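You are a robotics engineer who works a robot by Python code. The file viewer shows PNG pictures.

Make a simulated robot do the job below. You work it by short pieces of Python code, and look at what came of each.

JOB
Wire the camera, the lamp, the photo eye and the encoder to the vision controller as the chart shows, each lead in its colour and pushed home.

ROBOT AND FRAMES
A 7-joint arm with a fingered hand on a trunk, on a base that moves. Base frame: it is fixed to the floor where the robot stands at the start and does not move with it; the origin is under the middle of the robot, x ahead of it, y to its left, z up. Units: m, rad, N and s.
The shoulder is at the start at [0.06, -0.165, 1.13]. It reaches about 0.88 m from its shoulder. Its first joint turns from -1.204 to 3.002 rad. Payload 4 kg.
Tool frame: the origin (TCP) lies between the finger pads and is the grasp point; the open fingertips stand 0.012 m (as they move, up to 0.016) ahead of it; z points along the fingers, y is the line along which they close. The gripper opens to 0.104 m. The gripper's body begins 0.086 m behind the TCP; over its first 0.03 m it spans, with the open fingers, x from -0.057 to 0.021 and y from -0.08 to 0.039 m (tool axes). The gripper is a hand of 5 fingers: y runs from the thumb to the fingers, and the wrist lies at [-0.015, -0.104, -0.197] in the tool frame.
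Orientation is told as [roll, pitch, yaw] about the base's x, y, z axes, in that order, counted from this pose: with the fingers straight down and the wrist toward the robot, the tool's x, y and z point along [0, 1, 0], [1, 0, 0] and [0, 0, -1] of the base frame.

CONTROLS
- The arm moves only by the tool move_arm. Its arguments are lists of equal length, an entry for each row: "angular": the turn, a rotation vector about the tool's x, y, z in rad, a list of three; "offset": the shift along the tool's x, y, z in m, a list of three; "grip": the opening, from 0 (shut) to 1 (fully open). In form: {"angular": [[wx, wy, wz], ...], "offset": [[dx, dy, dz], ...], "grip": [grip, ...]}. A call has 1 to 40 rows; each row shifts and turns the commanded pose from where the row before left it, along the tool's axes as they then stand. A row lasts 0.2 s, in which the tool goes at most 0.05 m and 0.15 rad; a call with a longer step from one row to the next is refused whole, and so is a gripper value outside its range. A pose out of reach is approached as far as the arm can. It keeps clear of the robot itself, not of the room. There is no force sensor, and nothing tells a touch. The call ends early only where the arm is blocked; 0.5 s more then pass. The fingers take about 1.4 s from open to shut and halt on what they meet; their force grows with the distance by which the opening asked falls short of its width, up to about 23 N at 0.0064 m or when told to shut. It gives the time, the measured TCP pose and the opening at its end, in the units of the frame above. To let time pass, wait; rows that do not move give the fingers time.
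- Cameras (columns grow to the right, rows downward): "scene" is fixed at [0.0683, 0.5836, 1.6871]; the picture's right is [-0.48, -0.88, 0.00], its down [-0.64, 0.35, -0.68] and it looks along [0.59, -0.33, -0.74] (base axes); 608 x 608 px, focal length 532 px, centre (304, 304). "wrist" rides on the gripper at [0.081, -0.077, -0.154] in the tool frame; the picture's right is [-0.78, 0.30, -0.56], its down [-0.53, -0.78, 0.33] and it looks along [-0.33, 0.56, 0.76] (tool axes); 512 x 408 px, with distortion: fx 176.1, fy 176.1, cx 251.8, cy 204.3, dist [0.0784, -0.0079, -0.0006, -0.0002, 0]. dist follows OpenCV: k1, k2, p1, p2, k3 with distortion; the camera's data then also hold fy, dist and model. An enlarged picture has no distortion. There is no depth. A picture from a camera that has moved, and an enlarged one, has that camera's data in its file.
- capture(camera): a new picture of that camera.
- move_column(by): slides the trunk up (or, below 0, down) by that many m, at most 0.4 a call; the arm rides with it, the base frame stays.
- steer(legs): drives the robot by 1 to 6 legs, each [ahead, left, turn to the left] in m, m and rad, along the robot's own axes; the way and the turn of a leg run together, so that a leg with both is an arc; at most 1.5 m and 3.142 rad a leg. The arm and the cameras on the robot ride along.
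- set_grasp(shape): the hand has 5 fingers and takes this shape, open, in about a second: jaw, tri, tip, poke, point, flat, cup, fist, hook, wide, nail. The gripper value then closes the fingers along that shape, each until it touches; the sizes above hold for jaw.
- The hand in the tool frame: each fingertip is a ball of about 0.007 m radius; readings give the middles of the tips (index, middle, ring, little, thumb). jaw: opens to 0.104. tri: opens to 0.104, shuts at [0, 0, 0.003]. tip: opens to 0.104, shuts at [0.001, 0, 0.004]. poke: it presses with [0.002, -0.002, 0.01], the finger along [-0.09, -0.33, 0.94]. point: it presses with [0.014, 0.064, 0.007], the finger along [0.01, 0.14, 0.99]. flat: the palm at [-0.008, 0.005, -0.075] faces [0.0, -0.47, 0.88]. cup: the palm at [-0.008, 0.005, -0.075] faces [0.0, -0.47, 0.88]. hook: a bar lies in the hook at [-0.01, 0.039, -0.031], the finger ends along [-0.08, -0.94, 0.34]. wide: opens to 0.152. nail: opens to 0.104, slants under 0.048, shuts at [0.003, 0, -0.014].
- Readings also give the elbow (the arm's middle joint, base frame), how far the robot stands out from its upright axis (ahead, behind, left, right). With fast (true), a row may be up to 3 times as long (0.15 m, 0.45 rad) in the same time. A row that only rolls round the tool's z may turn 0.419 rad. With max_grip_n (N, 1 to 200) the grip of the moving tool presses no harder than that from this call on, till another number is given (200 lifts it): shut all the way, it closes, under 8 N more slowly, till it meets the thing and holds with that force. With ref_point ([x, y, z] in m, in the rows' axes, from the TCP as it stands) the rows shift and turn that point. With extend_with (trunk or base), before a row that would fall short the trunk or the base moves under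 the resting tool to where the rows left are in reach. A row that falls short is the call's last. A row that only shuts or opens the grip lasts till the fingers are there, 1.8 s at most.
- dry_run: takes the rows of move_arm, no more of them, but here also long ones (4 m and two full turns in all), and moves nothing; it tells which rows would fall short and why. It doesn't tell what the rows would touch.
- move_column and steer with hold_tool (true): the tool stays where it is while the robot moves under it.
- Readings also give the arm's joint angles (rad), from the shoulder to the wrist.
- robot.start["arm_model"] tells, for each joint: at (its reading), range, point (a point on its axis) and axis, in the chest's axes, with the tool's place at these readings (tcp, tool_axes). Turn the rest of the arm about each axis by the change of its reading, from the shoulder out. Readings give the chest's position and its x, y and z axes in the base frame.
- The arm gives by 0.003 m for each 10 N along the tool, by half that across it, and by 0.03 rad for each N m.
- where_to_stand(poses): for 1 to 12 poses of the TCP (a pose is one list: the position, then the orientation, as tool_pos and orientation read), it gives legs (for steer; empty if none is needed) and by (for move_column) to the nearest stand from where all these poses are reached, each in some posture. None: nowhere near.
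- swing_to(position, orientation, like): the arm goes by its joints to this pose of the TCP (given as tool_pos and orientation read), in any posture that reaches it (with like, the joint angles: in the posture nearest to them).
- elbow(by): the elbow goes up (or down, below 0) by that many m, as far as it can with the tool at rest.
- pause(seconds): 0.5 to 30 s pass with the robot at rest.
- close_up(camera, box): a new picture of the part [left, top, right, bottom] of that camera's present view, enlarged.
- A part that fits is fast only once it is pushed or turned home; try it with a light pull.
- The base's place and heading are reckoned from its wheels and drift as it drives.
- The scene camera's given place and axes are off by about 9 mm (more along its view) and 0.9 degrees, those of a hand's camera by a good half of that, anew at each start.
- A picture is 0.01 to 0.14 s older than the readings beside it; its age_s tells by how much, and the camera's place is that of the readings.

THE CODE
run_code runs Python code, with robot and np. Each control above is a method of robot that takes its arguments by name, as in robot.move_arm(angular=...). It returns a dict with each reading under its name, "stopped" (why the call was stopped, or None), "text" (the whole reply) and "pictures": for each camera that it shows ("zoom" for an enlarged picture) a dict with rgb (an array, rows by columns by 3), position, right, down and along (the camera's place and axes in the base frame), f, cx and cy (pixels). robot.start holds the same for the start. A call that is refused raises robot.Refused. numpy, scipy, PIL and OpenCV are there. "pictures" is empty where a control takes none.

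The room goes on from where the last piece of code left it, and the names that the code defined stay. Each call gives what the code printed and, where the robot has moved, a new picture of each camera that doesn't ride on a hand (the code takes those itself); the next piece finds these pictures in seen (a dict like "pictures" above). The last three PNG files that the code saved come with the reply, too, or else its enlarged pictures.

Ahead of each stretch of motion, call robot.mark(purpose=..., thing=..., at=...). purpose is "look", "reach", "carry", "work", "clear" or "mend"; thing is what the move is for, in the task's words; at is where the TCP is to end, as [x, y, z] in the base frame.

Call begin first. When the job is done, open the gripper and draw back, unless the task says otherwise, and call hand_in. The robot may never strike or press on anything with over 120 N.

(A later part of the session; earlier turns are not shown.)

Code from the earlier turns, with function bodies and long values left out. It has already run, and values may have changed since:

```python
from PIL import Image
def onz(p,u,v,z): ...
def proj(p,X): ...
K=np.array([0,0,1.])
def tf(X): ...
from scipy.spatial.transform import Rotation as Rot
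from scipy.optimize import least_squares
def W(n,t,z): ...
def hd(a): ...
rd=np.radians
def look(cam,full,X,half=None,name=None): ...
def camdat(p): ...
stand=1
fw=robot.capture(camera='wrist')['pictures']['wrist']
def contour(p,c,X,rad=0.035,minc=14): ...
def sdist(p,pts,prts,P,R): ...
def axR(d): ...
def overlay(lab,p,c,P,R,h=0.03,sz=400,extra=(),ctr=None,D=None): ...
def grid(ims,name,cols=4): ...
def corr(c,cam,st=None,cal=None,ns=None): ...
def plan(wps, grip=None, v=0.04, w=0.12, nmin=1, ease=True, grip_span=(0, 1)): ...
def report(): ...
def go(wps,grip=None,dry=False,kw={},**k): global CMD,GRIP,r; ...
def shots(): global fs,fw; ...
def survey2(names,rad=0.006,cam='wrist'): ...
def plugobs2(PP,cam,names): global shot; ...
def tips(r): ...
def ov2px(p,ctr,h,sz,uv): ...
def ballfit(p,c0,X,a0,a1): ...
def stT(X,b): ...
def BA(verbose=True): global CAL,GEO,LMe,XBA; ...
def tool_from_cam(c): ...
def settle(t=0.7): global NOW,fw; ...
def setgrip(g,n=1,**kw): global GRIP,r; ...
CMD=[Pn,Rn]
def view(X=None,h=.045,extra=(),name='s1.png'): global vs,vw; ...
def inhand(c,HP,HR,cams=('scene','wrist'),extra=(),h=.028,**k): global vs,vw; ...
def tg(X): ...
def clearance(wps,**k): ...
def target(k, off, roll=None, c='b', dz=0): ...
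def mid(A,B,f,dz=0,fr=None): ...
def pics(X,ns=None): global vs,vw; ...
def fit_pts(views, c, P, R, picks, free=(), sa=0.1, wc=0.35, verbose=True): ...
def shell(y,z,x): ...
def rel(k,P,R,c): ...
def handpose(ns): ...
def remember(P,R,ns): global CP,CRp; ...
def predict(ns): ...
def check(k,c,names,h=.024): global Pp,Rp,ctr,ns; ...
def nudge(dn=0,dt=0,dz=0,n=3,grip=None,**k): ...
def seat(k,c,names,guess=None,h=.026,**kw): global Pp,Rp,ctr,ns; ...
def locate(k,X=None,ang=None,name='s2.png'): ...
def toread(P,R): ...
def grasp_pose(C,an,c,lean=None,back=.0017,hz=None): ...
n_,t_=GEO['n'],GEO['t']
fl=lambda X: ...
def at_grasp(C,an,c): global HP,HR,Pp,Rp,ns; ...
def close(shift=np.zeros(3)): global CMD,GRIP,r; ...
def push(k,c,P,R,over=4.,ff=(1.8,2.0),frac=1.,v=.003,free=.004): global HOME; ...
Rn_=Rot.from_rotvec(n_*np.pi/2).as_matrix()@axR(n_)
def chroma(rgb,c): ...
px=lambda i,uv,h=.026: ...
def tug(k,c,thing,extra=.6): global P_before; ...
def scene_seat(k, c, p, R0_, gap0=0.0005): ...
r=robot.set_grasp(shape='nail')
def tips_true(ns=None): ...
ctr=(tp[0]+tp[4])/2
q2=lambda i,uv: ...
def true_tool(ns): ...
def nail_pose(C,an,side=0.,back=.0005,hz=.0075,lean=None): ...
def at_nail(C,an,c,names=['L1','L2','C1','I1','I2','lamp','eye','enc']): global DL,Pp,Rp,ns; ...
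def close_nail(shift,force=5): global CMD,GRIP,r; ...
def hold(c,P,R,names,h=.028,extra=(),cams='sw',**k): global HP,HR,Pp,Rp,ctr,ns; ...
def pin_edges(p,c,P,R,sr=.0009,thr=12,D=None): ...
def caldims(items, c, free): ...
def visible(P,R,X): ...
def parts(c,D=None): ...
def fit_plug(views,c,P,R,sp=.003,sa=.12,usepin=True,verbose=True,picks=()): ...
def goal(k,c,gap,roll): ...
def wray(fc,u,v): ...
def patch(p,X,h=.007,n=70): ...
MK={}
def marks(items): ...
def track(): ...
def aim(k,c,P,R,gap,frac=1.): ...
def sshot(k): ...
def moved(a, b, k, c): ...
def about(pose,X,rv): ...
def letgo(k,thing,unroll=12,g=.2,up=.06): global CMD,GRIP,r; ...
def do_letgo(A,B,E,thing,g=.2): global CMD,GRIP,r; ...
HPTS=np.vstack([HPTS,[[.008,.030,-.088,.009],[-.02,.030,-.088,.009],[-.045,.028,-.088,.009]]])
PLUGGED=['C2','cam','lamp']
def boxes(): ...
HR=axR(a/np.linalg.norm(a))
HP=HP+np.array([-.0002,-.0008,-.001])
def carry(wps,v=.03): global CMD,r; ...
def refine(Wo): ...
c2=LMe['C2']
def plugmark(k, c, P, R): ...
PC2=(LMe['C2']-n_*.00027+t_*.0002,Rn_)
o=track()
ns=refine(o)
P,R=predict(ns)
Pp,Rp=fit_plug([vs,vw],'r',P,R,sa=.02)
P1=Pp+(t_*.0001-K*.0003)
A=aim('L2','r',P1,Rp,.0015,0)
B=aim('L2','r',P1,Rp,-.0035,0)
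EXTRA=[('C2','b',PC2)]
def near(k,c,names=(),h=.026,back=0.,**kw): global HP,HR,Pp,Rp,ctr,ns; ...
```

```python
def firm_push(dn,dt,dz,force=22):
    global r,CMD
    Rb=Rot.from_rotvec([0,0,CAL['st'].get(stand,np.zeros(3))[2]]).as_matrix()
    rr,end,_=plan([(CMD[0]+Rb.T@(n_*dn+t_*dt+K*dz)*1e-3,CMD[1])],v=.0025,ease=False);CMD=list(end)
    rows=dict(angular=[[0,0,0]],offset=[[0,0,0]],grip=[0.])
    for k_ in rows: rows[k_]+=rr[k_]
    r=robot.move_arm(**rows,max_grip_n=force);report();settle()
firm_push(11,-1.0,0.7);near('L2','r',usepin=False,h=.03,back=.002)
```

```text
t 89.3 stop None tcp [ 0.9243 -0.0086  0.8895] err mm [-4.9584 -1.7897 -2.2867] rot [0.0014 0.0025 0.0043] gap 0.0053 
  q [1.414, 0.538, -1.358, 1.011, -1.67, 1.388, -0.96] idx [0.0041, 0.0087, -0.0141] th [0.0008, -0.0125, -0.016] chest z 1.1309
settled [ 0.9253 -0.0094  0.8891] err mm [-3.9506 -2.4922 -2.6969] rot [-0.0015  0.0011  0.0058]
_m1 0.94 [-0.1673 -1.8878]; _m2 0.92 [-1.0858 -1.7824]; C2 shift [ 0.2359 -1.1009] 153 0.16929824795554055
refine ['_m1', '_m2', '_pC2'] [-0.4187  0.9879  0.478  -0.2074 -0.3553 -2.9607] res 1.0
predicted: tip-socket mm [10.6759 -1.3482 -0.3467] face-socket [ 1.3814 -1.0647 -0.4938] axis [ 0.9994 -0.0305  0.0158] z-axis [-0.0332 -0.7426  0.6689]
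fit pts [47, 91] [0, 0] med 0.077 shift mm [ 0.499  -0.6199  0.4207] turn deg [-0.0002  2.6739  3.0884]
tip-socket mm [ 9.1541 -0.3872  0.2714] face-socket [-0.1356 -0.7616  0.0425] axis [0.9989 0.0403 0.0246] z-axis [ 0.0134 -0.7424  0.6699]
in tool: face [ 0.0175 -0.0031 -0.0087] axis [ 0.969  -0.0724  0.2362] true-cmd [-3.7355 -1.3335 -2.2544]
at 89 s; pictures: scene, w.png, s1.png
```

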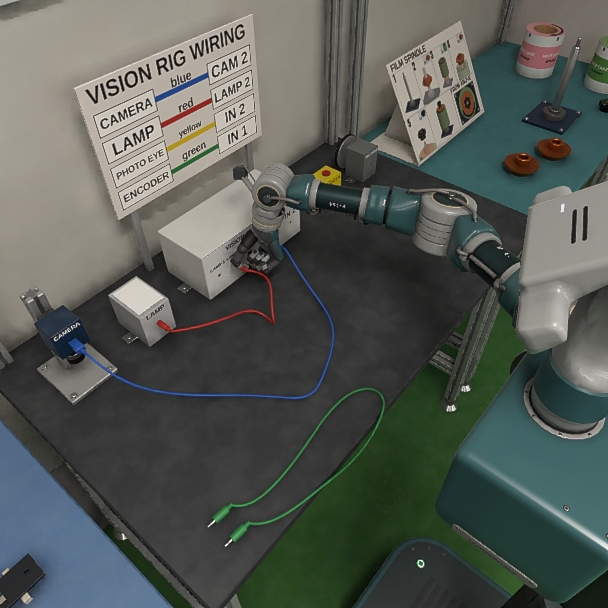

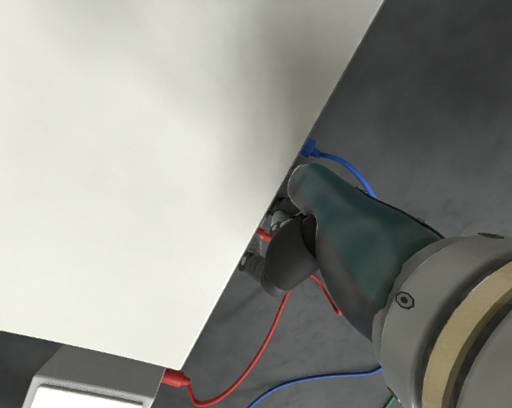

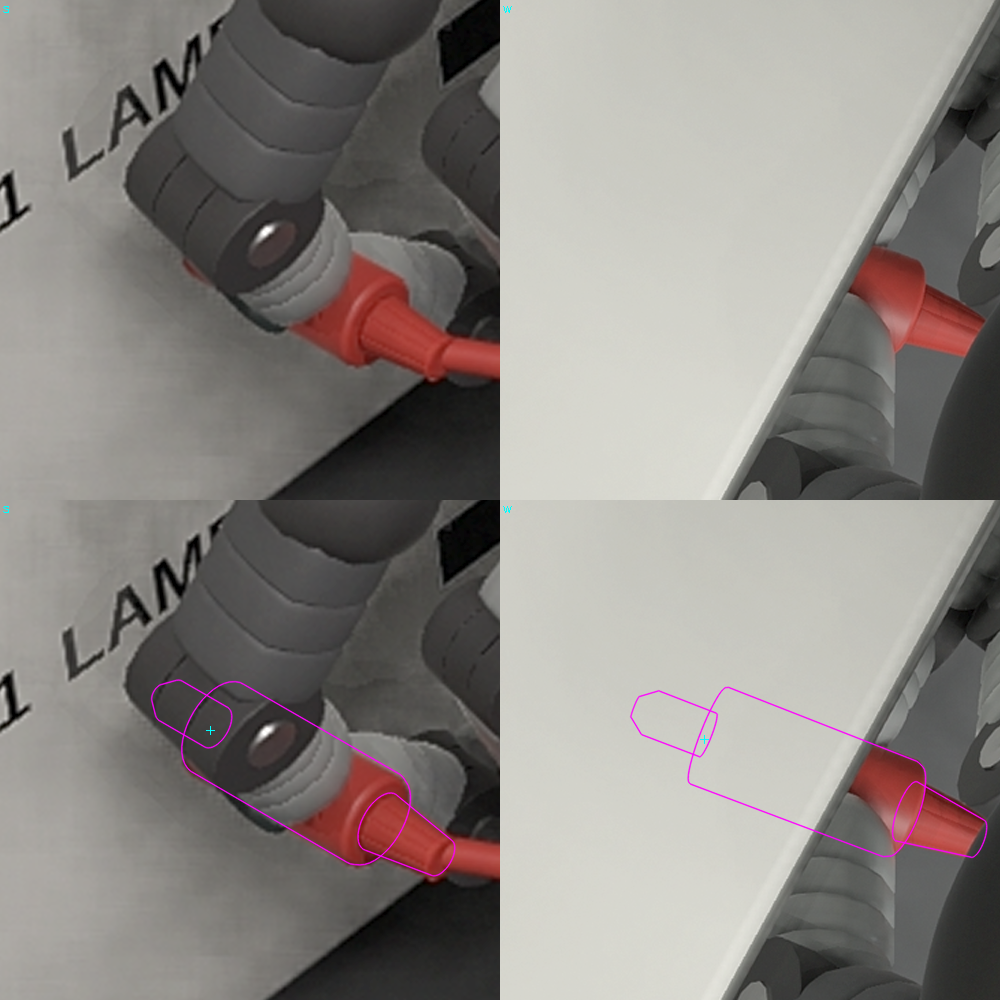

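```python
a=sshot('L2');nudge(2.5,.8,.3,n=2);b=sshot('L2');moved(a,b,'L2','r');near('L2','r',usepin=False,h=.03,back=.0005)
X=LMe['L2']-n_*.015
grid([overlay(l,v_,None,X,np.eye(3),h=.026,sz=500,ctr=X) for l,v_ in(('before',a),('after',b))],'s1.png',2)
```

```text
t 89.9 stop None tcp [ 0.9264 -0.0079  0.8897] err mm [-5.362  -1.9152 -2.3867] rot [-0.0016  0.0026  0.0013] gap 0.0053 
  q [1.414, 0.529, -1.358, 0.997, -1.67, 1.388, -0.965] idx [0.0041, 0.0087, -0.0141] th [0.0008, -0.0125, -0.016] chest z 1.1308
settled [ 0.9261 -0.0084  0.8895] err mm [-5.6321 -2.3926 -2.5374] rot [-0.0033  0.0029  0.0037]
plug moved in by 0.85 mm, sideways -0.30 (misfit 0.21)
_m1 0.94 [-0.0312 -0.772 ]; _m2 0.92 [-0.7255 -0.9459]; C2 shift [-0.0262 -0.6098] 123 0.0828665560439478
refine ['_m1', '_m2', '_pC2'] [-0.1422  0.4655  0.0974  0.4571 -0.1914 -1.4306] res 0.7
predicted: tip-socket mm [ 9.96   -0.002   0.3596] face-socket [ 0.6697 -0.3712  0.1474] axis [0.999  0.0397 0.0228] z-axis [ 0.0142 -0.7417  0.6706]
fit pts [54, 89] [0, 0] med 0.097 shift mm [ 0.1502 -0.0102 -0.0527] turn deg [-0.0002 -0.17   -0.478 ]
tip-socket mm [ 9.6182 -0.1892  0.2126] face-socket [ 0.3246 -0.486   0.0394] axis [0.9993 0.0319 0.0186] z-axis [ 0.0112 -0.7418  0.6706]
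in tool: face [ 0.0171 -0.003  -0.0088] axis [ 0.9702 -0.0641  0.2335] true-cmd [-5.4398 -1.7771 -2.4303]
at 90 s; pictures: scene, w.png, s1.png
```

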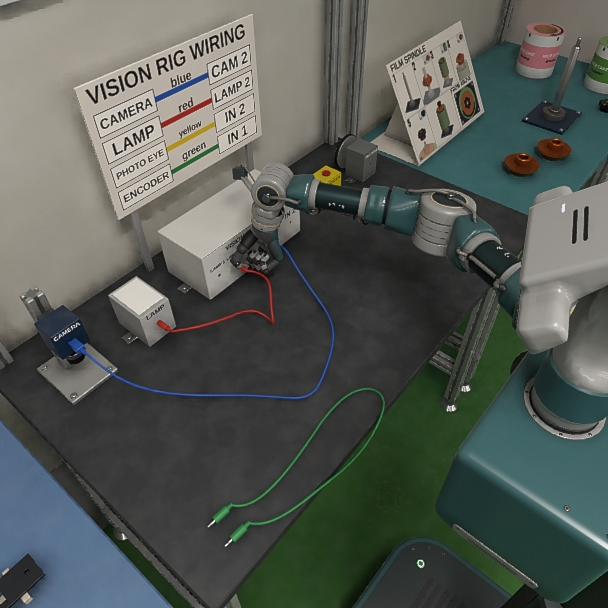

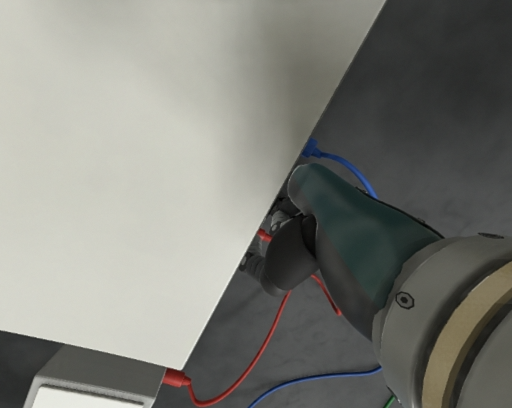

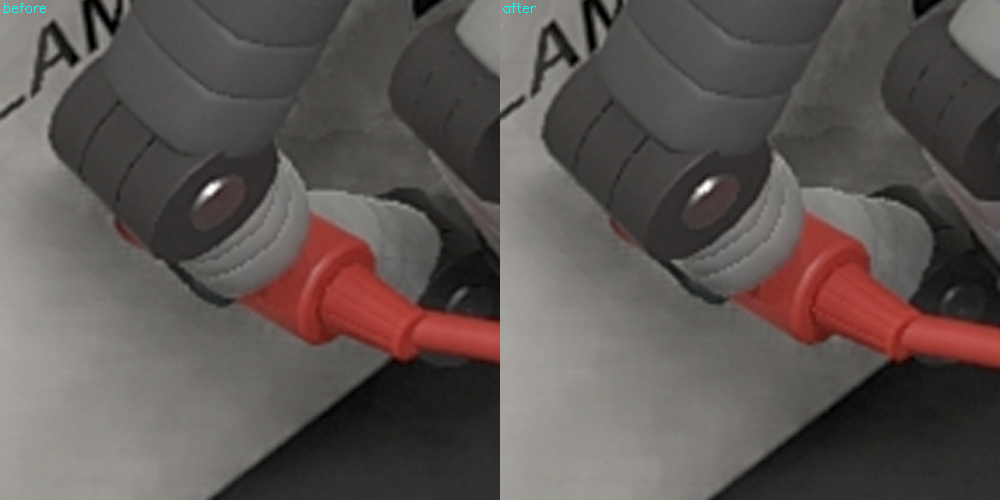

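```python
robot.mark(purpose='work',thing='light pull on the red plug in LAMP 2',at=fl(CMD[0]-n_*.008))
a=b;nudge(-8.2,0,-.9);b=sshot('L2');moved(a,b,'L2','r');near('L2','r',usepin=False,h=.03,back=-.0025)
grid([overlay(l,v_,None,X,np.eye(3),h=.026,sz=500,ctr=X) for l,v_ in(('pushed',a),('pulled',b))],'s1.png',2)
```

```text
t 90.9 stop None tcp [ 0.9242 -0.0061  0.8902] err mm [ 0.6631  0.0916 -0.9867] rot [-0.0006  0.0012  0.0048] gap 0.005 
  q [1.412, 0.552, -1.358, 1.042, -1.672, 1.388, -0.942] idx [0.0049, 0.0095, -0.0132] th [0.0021, -0.012, -0.0153] chest z 1.1323
settled [ 0.9232 -0.009   0.8893] err mm [-0.3385 -2.8771 -1.9133] rot [-0.0019  0.0013  0.0052]
plug moved in by 0.05 mm, sideways -1.00 (misfit 0.18)
_m1 0.94 [-0.3424 -2.0939]; _m2 0.92 [-1.1045 -2.1151]; C2 shift [-0.12   -1.1874] 164 0.19005368028238187
refine ['_m1', '_m2', '_pC2'] [-0.1636  1.1735  0.5131  0.1958 -0.3579 -2.1381] res 0.9
predicted: tip-socket mm [ 6.993  -0.0975  0.3613] face-socket [-2.3001 -0.4018  0.1722] axis [0.9993 0.0327 0.0203] z-axis [ 0.0107 -0.7425  0.6698]
fit pts [49, 101] [0, 0] med 0.092 shift mm [-0.1157  0.4749 -0.3879] turn deg [-0.0002 -1.5469 -1.1166]
tip-socket mm [ 9.3945 -0.364   0.0544] face-socket [ 0.0971 -0.3604 -0.1683] axis [ 0.9997 -0.0004  0.0239] z-axis [-0.0163 -0.7429  0.6692]
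in tool: face [ 0.0194 -0.0028 -0.008 ] axis [ 0.9772 -0.0446  0.2074] true-cmd [ 0.1458 -1.6098 -1.4153]
at 91 s; pictures: scene, w.png, s1.png
```

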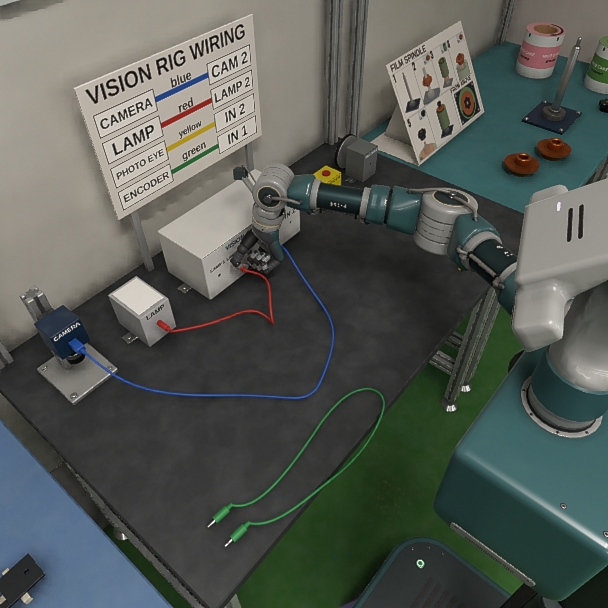

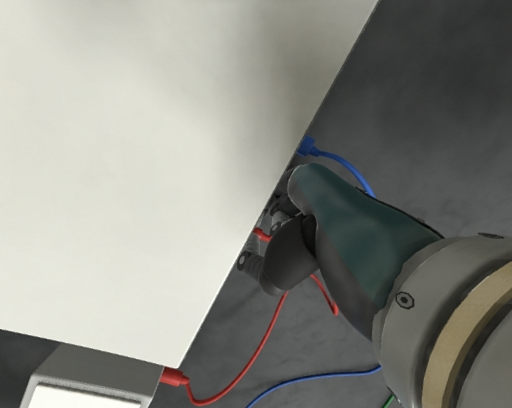

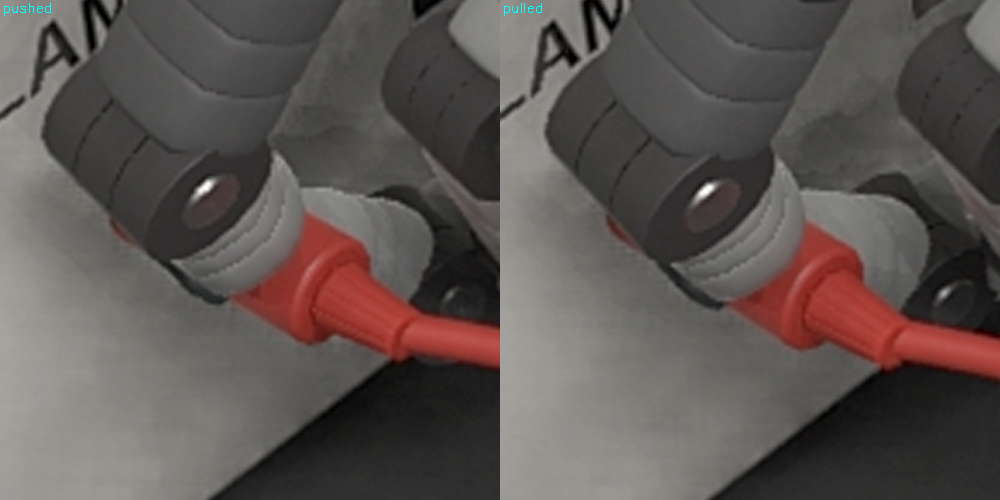

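```python
C,an=locate('g2');Cg1,ang1=locate('g1',name='s3.png')
OFFS=W(-.0014,.0009,-.0006)
A,B,E=letgo('L2','',unroll=16,up=.07);A=(A[0]-n_*.002,A[1]);B=(B[0]-n_*.002,B[1])
G=nail_pose(C,an,side=.0012,back=.003);H=(G[0]+K*.045,G[1]);wps=[mid(E,H,.5,.04,.55),H,(G[0]+K*.008,G[1]),G]
Hs=HPTS.copy();HPTS[[0,3,4],1]+=[.009,.008,.008];HPTS[[1,2],1]-=.009
clearance([A,B,E]+wps);HPTS=Hs;go([A,B,E]+wps,dry=True)
```

```text
g2 [0.543  0.3706 0.8562] 86.68963274086238 0.17027220181626995
g1 [0.5838 0.3683 0.8562] 86.60090345733722 0.13467925104043926
{'ctrl': (0.0086, 0, 1), 'table': (-0.0004, 22, 1), 'plugC2': (0.0162, 0, 5)}
23 rows every row is in reach
fingertips at the last pose, as now bent (base frame): [[0.386, 0.538, 0.856], [0.382, 0.514, 0.899], [0.386, 0.496, 0.902], [0.389, 0.484, 0.905], [0.367, 0.529, 0.858]]
at 91 s; pictures: scene, s2.png, w.png, s3.png
```

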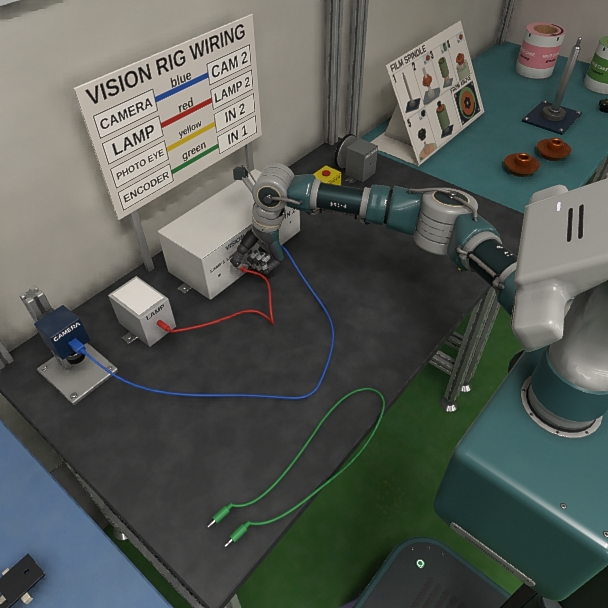

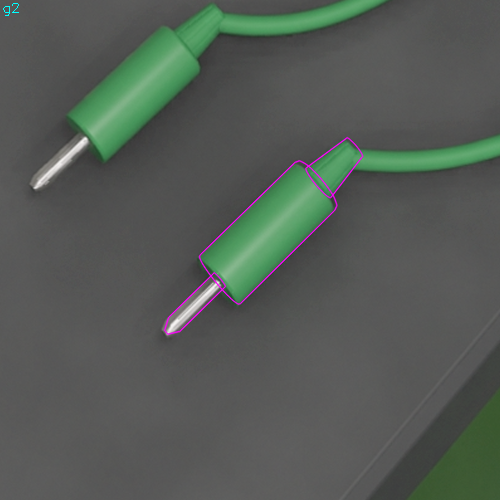

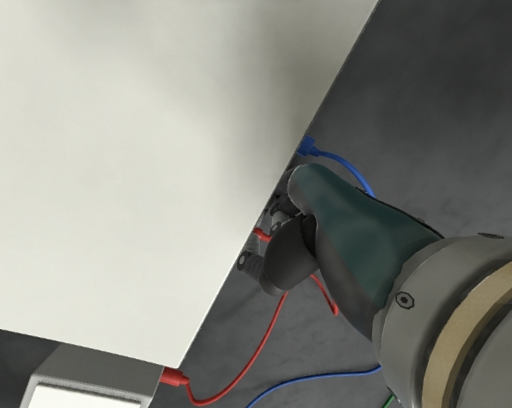

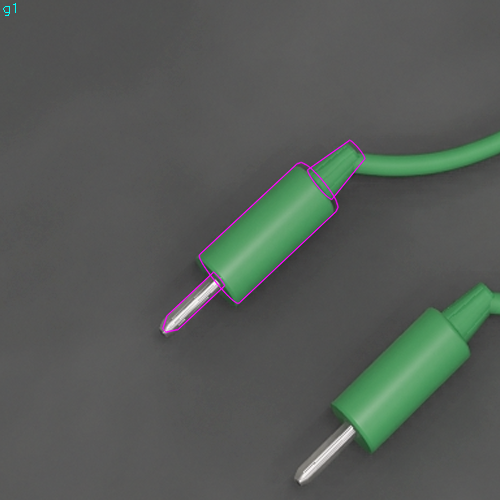

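```python
do_letgo(A,B,E,'red plug in LAMP 2',g=.205);PLUGGED.append('L2')
robot.mark(purpose='reach',thing='green lead, plug for IN 1',at=fl(G[0]))
go(wps,v=.035);settle();C=C+hd(an)*.0006;at_nail(C,an,'g',['L1','C1','I1','I2','eye','enc'])
p=sshot('L2');X=LMe['L2']-n_*.015
Image.fromarray(overlay('L2',p,'r',LMe['L2'],axR(n_),h=.026,sz=500,ctr=X)).save('s2.png')
```

```text
t 94.0 stop None tcp [ 0.8836 -0.024   0.9796] err mm [-0.1038 -0.4482 -2.2876] rot [ 0.0014 -0.0037  0.0062] gap 0.0216 
  q [1.613, 0.599, -1.436, 1.281, -1.77, 1.662, -0.773] idx [0.0031, 0.0181, -0.0127] th [0.0038, -0.0189, -0.0149] chest z 1.131
t 98.8 stop None tcp [0.5411 0.3663 0.8423] err mm [-2.5798 -0.2094 -1.0619] rot [0.0013 0.0049 0.0014] gap 0.0215 
  q [1.346, -0.195, -1.747, 1.934, -2.449, 1.778, -0.913] idx [0.0026, 0.0185, -0.0137] th [0.0038, -0.0189, -0.0149] chest z 1.1294
settled [0.5428 0.3663 0.8436] err mm [-0.8792 -0.2427  0.2137] rot [0.0031 0.002  0.0011]
refine ['L1', 'C1', 'I1'] [-0.1825  0.9199  0.2848  1.6086 -0.2215 -0.0564] res 1.8
true-cmd [-0.5992  0.9168  0.4802] tips z [0.0077 0.0092] pinch - plug (along, left, up) mm [-3.6038  0.3802  2.4618]
at 99 s; pictures: scene, s1.png, w.png, s2.png
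```

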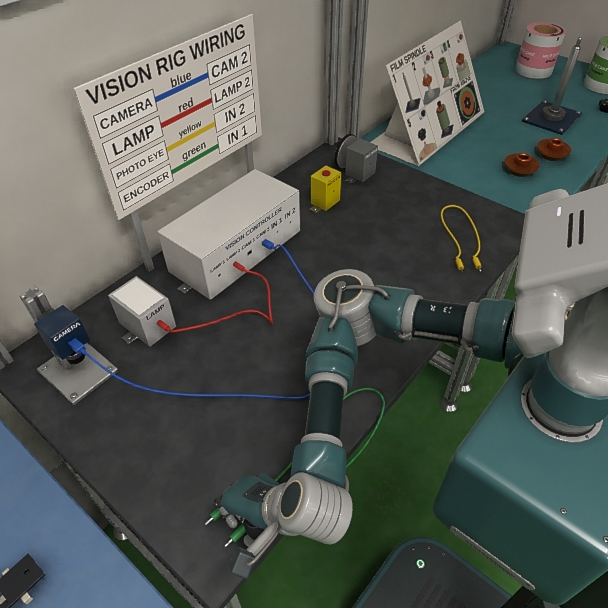

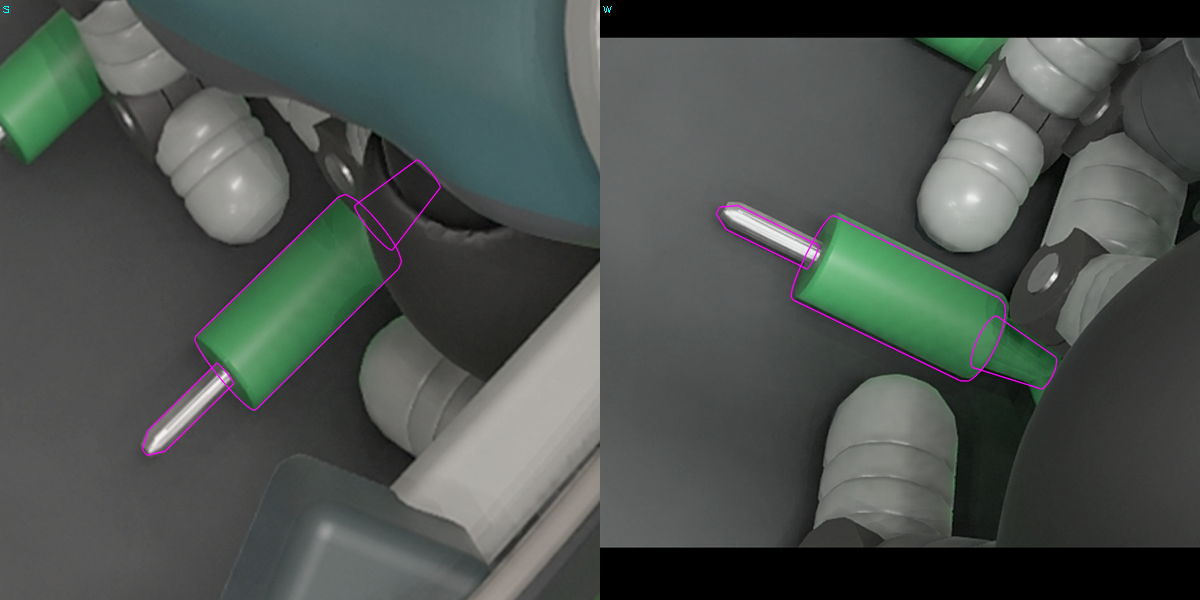

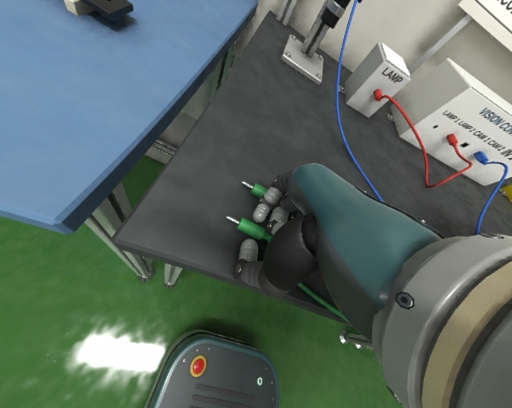

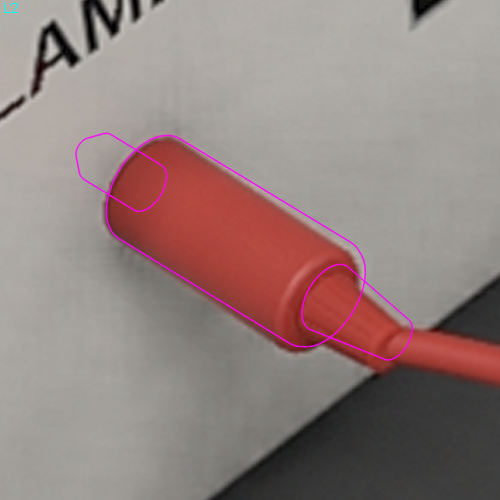

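```python
close_nail(Rp[:,0]*.0008-K*.0009)
hold('g',Pp,Rp,['L1','C1','I1'],sa=.03);print(tf(Pp),tf(Rp[:,0]))
a=np.array([.976,-.035,.215]);HR=axR(a/np.linalg.norm(a));OFFS=W(-.0005,-.001,-.0018)
B=goal('I1','g',.030,rd(60));A=(CMD[0]+K*.022,CMD[1])
M1=(W(.63,.30,.955),mid(A,B,.2)[1]);M2=(W(.73,.08,.965),mid(A,B,.6)[1]);M3=(W(.81,-.13,.945),mid(A,B,.95)[1])
wps=[A,M1,M2,M3,B];clearance(wps+[goal('I1','g',-.016,rd(60))]);go(wps+[goal('I1','g',-.022,rd(60))],dry=True)
```

```text
t 99.7 stop None tcp [0.541  0.3663 0.842 ] err mm [-2.7548 -1.0664 -0.4619] rot [ 0.0033  0.0048 -0.0006] gap 0.0113 
  q [1.312, -0.19, -1.731, 1.934, -2.477, 1.798, -0.937] idx [0.0039, 0.0118, -0.0136] th [0.0033, -0.0141, -0.0154] chest z 1.13
settled [0.5427 0.3662 0.8433] err mm [-1.0484 -1.1248  0.8709] rot [ 0.0038  0.002  -0.0002]
refine ['L1', 'C1', 'I1'] [-0.149   0.9374  0.2668  1.6609 -0.1909  0.0885] res 2.0
fit pts [85, 217] [69, 64] med 0.095 shift mm [-2.3036  0.4613  2.474 ] turn deg [-0.0001  1.0384 -0.0589]
in tool: face [ 0.0198 -0.0026 -0.0112] axis [0.9769 0.0009 0.2136] centre [ 0.007  -0.0026 -0.014 ] true-cmd [-0.7248  0.0602  1.1154]
[0.5415 0.3848 0.8584] [ 0.0588  0.9981 -0.0181]
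{'ctrl': (0.0051, 21, 13), 'table': (0.0182, 21, 4), 'plugC2': (0.0249, 21, 1)}
22 rows every row is in reach
fingertips at the last pose, as now bent (base frame): [[0.931, 0.182, 0.888], [0.919, 0.159, 0.917], [0.904, 0.15, 0.923], [0.894, 0.143, 0.925], [0.926, 0.193, 0.911]]
at 100 s; pictures: scene, sheet.png, w.png, s1.png
```

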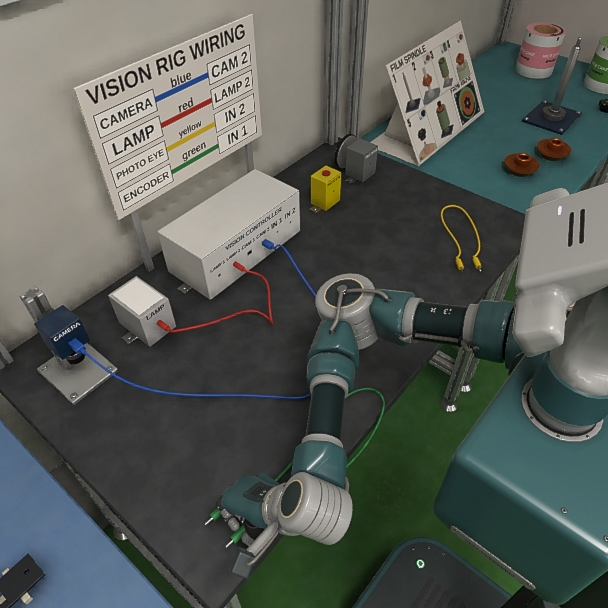

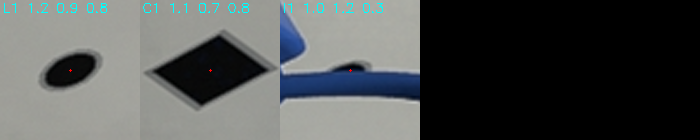

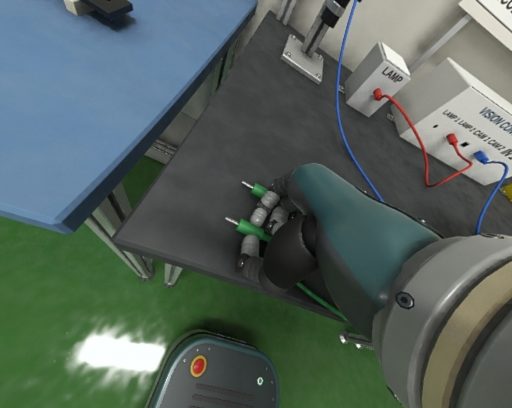

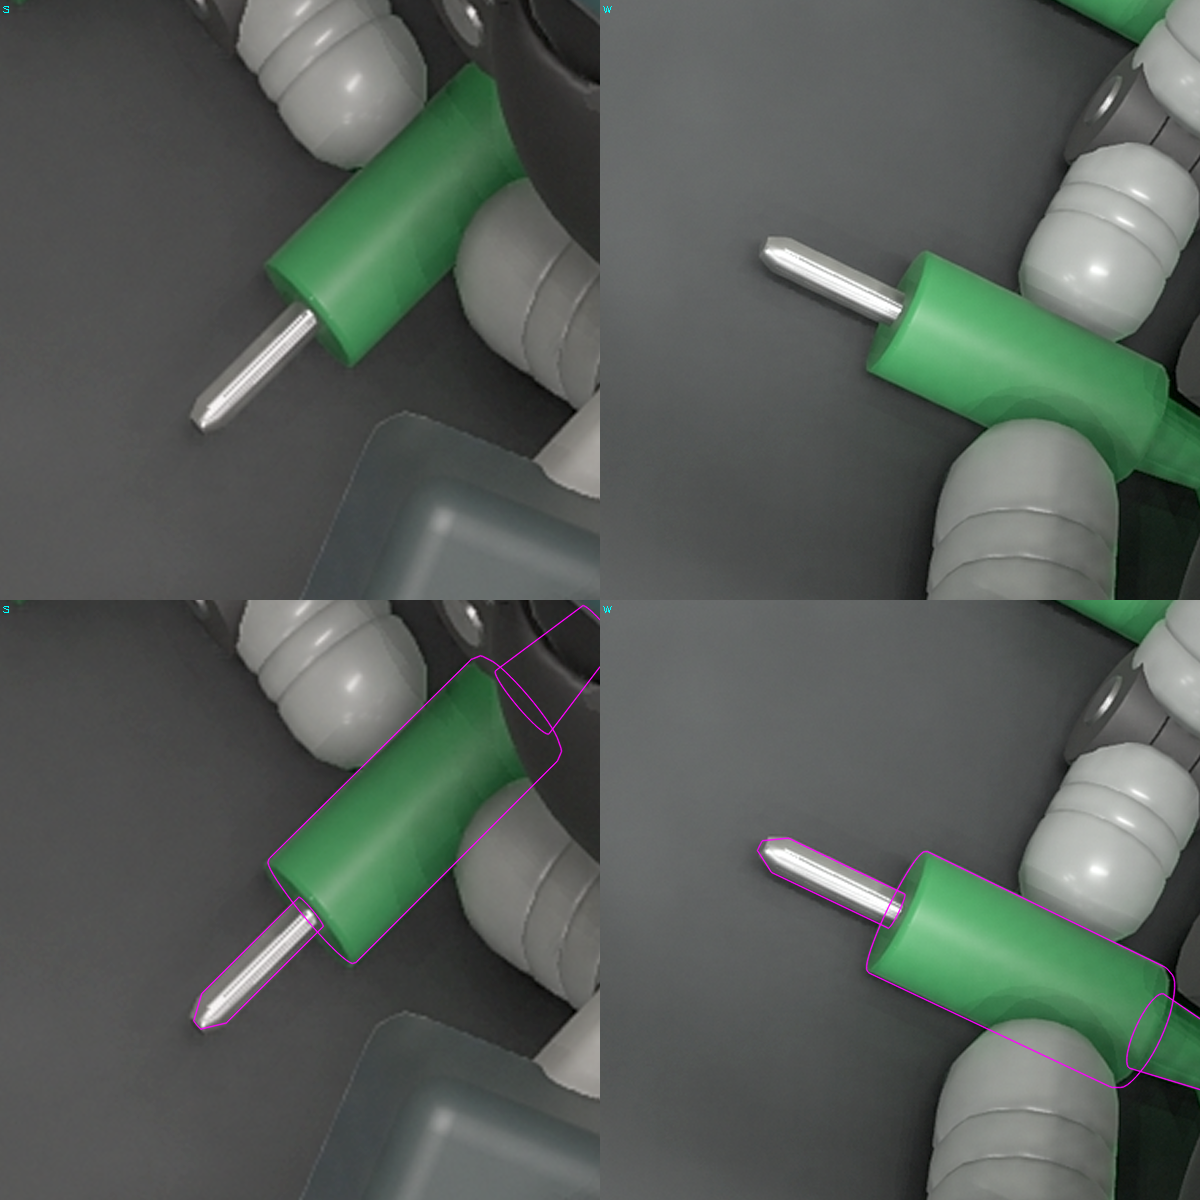

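```python
HP=np.array([.0193,-.0026,-.0082]);Pt,Rt=true_tool(ns);remember(Pt+Rt@HP,Rt@HR,ns)
B=goal('I1','g',.030,rd(60));M3=(W(.815,-.14,.94),M3[1]);wps=[A,M1,M2,M3,B]
robot.mark(purpose='carry',thing='green lead to IN 1',at=fl(goal('I1','g',-.0138,rd(60))[0]))
carry(wps)
hold('g',None,None,['C1','I1','I2'],sa=.05,extra=[LMe['I1']],h=.04);rel('I1',Pp,Rp,'g')
```

```text
t 106.7 stop None tcp [ 0.8825 -0.1451  0.8927] err mm [ 0.2129 -2.1008 -1.0868] rot [-0.0012 -0.0018  0.0047] gap 0.0067 
  q [1.255, 0.829, -1.112, 1.033, -1.511, 1.44, -1.264] idx [0.0035, 0.0095, -0.0129] th [0.0021, -0.014, -0.0151] chest z 1.1305
settled [ 0.8823 -0.1454  0.89  ] err mm [-0.0002 -2.4629 -3.7709] rot [-0.0012 -0.0035  0.0056]
refine ['C1', 'I2'] [-0.0891  0.6291  0.9229  1.0612  0.2323 -0.164 ] res 0.1
fit pts [73, 217] [29, 63] med 0.109 shift mm [0.1427 0.0265 0.2523] turn deg [-0.0003  2.5341  1.4281]
in tool: face [ 0.0196 -0.0025 -0.0088] axis [ 0.9851 -0.0104  0.1715] centre [ 0.0066 -0.0024 -0.0111] true-cmd [ 0.1793 -1.6724 -2.7419]
tip-socket mm [-29.1893  -1.85    -0.5579] face-socket [-42.975   -1.2254  -0.6205] axis [ 0.999  -0.0453  0.0045] z-axis [ 0.0413  0.8612 -0.5066]
at 107 s; pictures: scene, sheet.png, w.png, s1.png
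```

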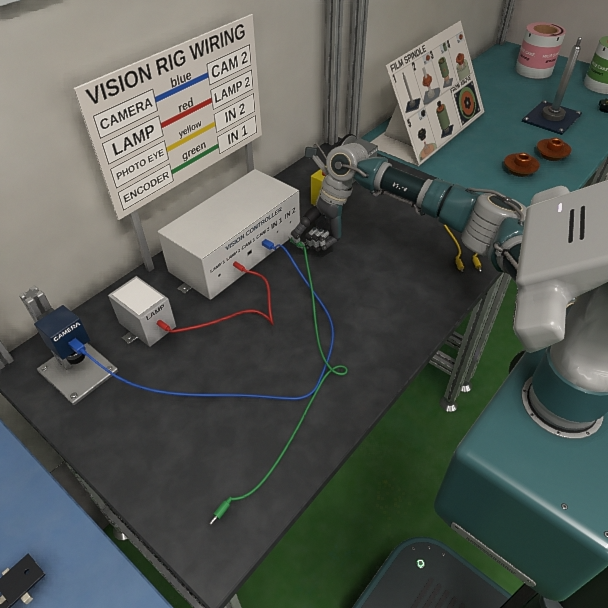

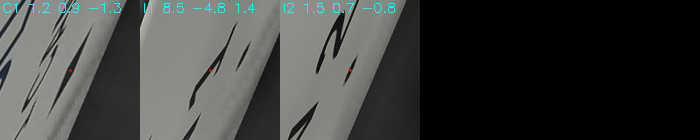

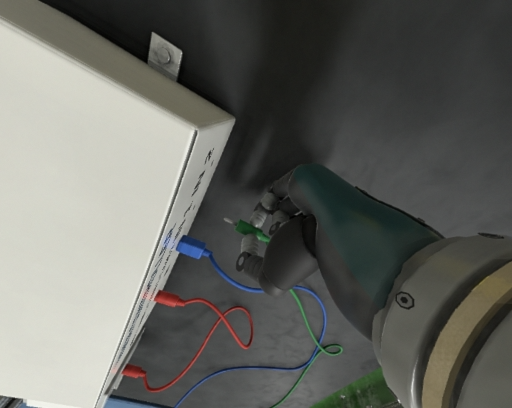

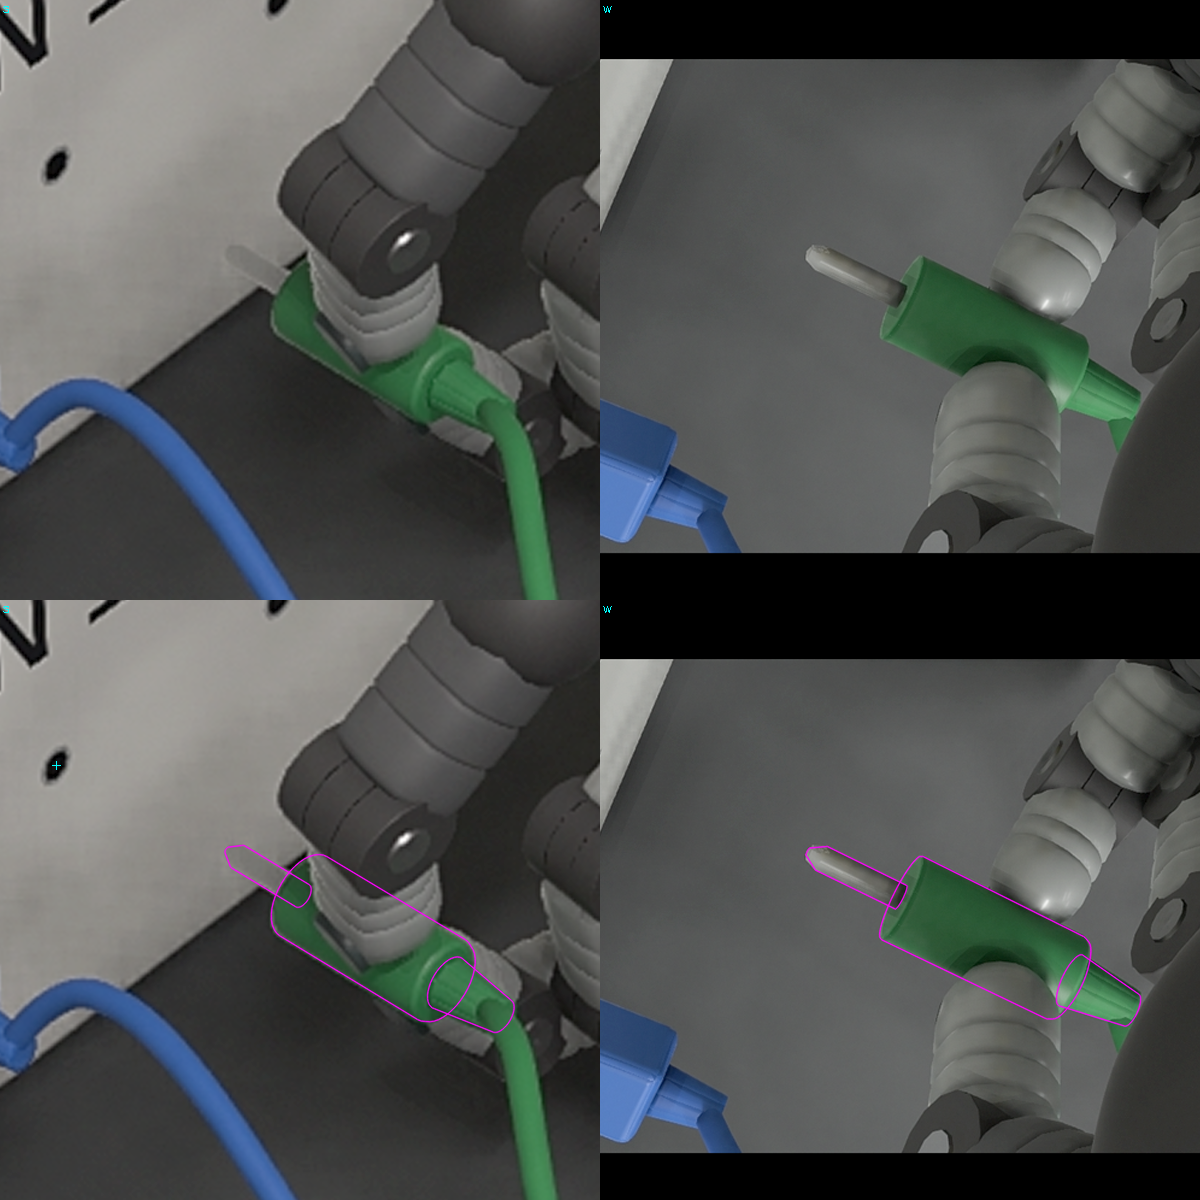

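```python
marks([c2-t_*.1235+K*.0698+n_*.001,((166,57),GEO['zt']+.003),((233,119),GEO['zt']+.002)])
B=aim('I1','g',Pp,Rp,.003,.85);clearance([B])
go([B],v=.008);settle();near('I1','g',h=.028)
```

```text
{'ctrl': (0.0239, 0, 13), 'table': (0.0203, 0, 4), 'plugC2': (0.0271, 0, 1)}
t 108.1 stop None tcp [ 0.9079 -0.1414  0.8923] err mm [-0.2108  0.5864 -2.1655] rot [ 0.004  -0.0018 -0.0019] gap 0.0067 
  q [1.311, 0.712, -1.121, 0.815, -1.52, 1.477, -1.388] idx [0.0035, 0.0095, -0.0129] th [0.0021, -0.014, -0.0151] chest z 1.1305
settled [ 0.9083 -0.1428  0.8922] err mm [ 0.2355 -0.8676 -2.2529] rot [ 0.0035 -0.0012  0.0009]
lost _m0 0.6113571
_m1 0.97 [ 0.0746 -0.4613]; _m2 0.82 [-3.6247 -0.5709]; C2 shift [ 0.3248 -0.2976] 146 0.11622092628912925
refine ['_m1', '_m2', '_pC2'] [-0.3461  0.2827 -0.1188  0.5572 -0.337   1.1876] res 9.4
predicted: tip-socket mm [-3.2146  1.0585  0.2913] face-socket [-17.0138   1.1995   0.3082] axis [ 0.9999 -0.0102 -0.0012] z-axis [ 0.0082  0.864  -0.5034]
fit pts [71, 217] [25, 19] med 0.108 shift mm [-0.0064 -0.0365  0.0719] turn deg [-0.0003  0.461  -0.218 ]
tip-socket mm [-3.2237  0.8864  0.5609] face-socket [-17.0218   1.097    0.4765] axis [ 0.9999 -0.0153  0.0061] z-axis [ 0.0163  0.8639 -0.5033]
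in tool: face [ 0.0196 -0.0026 -0.009 ] axis [ 0.9864 -0.0143  0.1636] true-cmd [-0.0364 -0.4855 -2.3576]
at 108 s; pictures: scene, marks.png, w.png, s1.png
```

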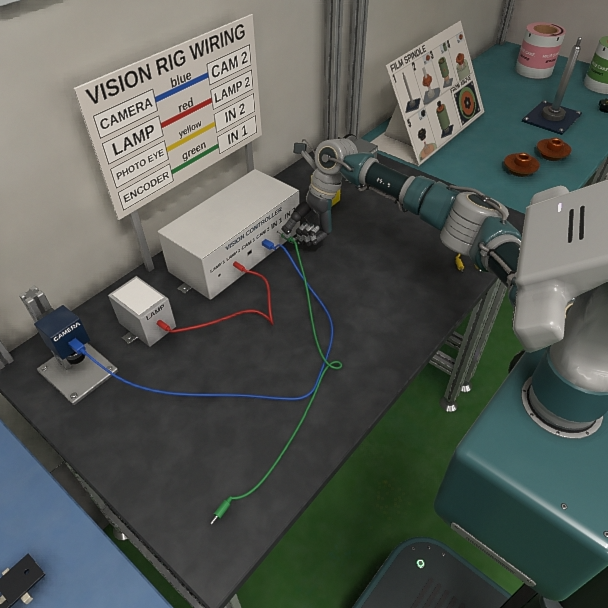

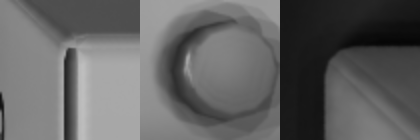

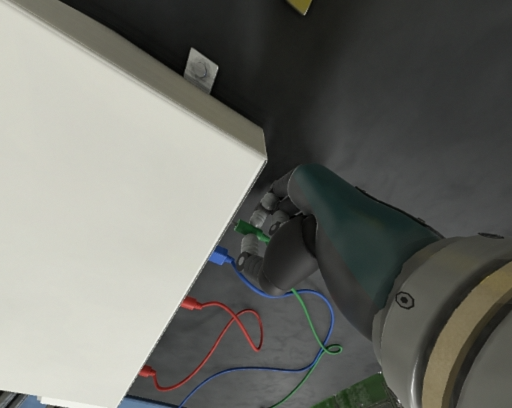

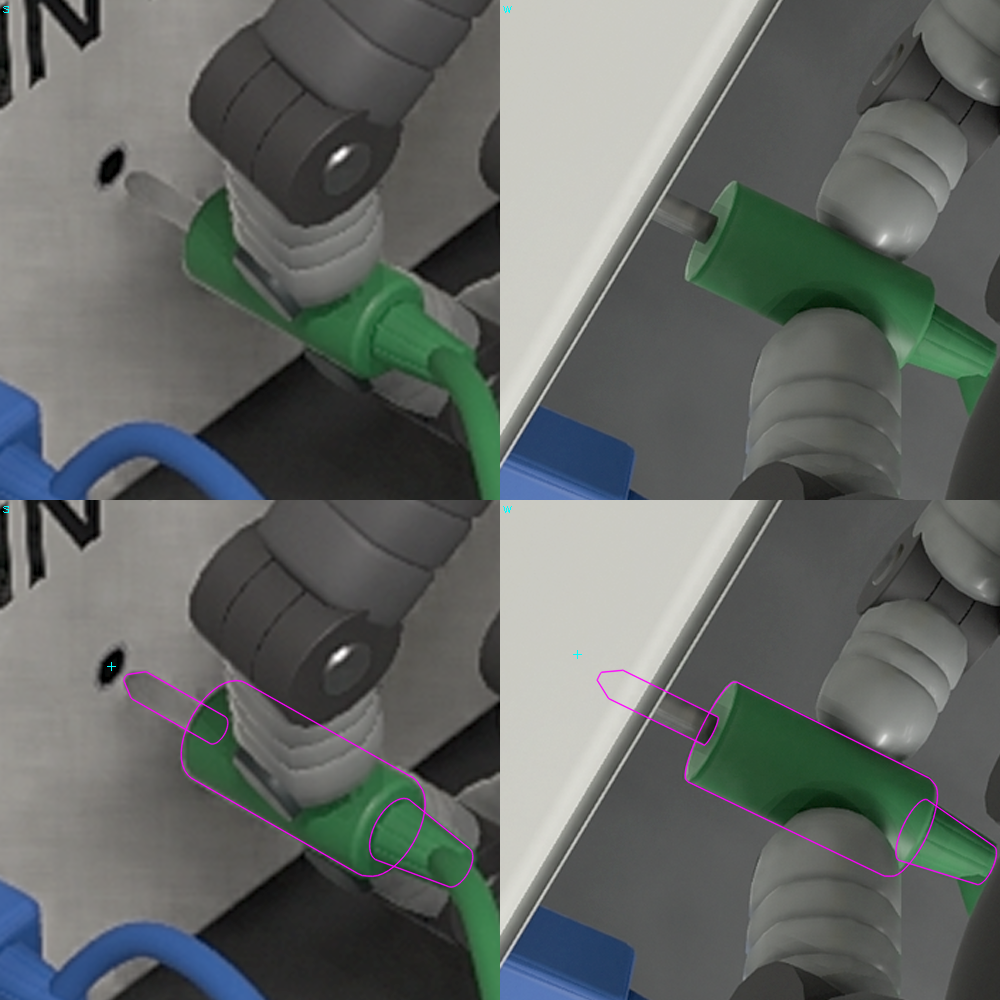

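```python
MK.pop('_m2');MK.pop('_m0');near('I1','g',h=.028)
A=aim('I1','g',Pp,Rp,.0015,0);B=aim('I1','g',Pp,Rp,-.004,0)
robot.mark(purpose='work',thing='green plug into IN 1',at=fl(aim('I1','g',Pp,Rp,-.0138,0)[0]))
go([A,B],v=.002,ease=False);settle();near('I1','g',h=.028,usepin=False)
```

```text
_m1 0.97 [ 0.0738 -0.4612]; C2 shift [ 0.3237 -0.2997] 146 0.12179224108426553
refine ['_m1', '_pC2'] [-0.3128  0.2398 -0.0576  0.2675 -0.0075  0.9489] res 0.3
predicted: tip-socket mm [-3.2441  0.8171  0.6148] face-socket [-17.0423   1.0309   0.5361] axis [ 0.9999 -0.0155  0.0057] z-axis [ 0.0163  0.8639 -0.5035]
fit pts [76, 200] [24, 18] med 0.098 shift mm [-0.0587  0.0166  0.0456] turn deg [-0.      0.2833 -0.2042]
tip-socket mm [-3.305   0.7678  0.8104] face-socket [-17.1019   1.0158   0.6549] axis [ 0.9998 -0.018   0.0113] z-axis [ 0.0212  0.8638 -0.5034]
in tool: face [ 0.0196 -0.0027 -0.0091] axis [ 0.9872 -0.0178  0.1588] true-cmd [-0.057  -0.5476 -2.2901]
t 109.2 stop None tcp [ 0.9152 -0.1422  0.8923] err mm [-0.1539  0.3939 -1.3551] rot [ 0.004  -0.0018 -0.0019] gap 0.0066 
  q [1.325, 0.679, -1.124, 0.749, -1.524, 1.478, -1.419] idx [0.0035, 0.0095, -0.0129] th [0.0021, -0.014, -0.0151] chest z 1.1305
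settled [ 0.915  -0.1431  0.8916] err mm [-0.4269 -0.5045 -2.0489] rot [ 0.0039 -0.0039  0.0012]
_m1 0.96 [-0.0276 -0.0497]; C2 shift [-0.0936  0.3775] 119 0.062294664214904656
refine ['_m1', '_pC2'] [ 0.0002  0.0402 -0.338  -0.0482 -0.2305  0.4632] res 0.2
predicted: tip-socket mm [ 3.6003  0.034  -0.0327] face-socket [-10.1961   0.2846  -0.2263] axis [ 0.9997 -0.0182  0.014 ] z-axis [ 0.0228  0.8637 -0.5034]
fit pts [76, 146] [0, 0] med 0.096 shift mm [-0.3385  0.0505  0.1294] turn deg [-0.      0.8314 -0.588 ]
tip-socket mm [ 3.2486 -0.109   0.5325] face-socket [-10.5406   0.2432   0.1158] axis [ 0.9992 -0.0255  0.0302] z-axis [ 0.0373  0.8634 -0.5031]
in tool: face [ 0.0192 -0.003  -0.0094] axis [ 0.9891 -0.0282  0.1445] true-cmd [-0.4312 -0.5111 -2.4109]
at 109 s; pictures: scene, w.png, s1.png
```

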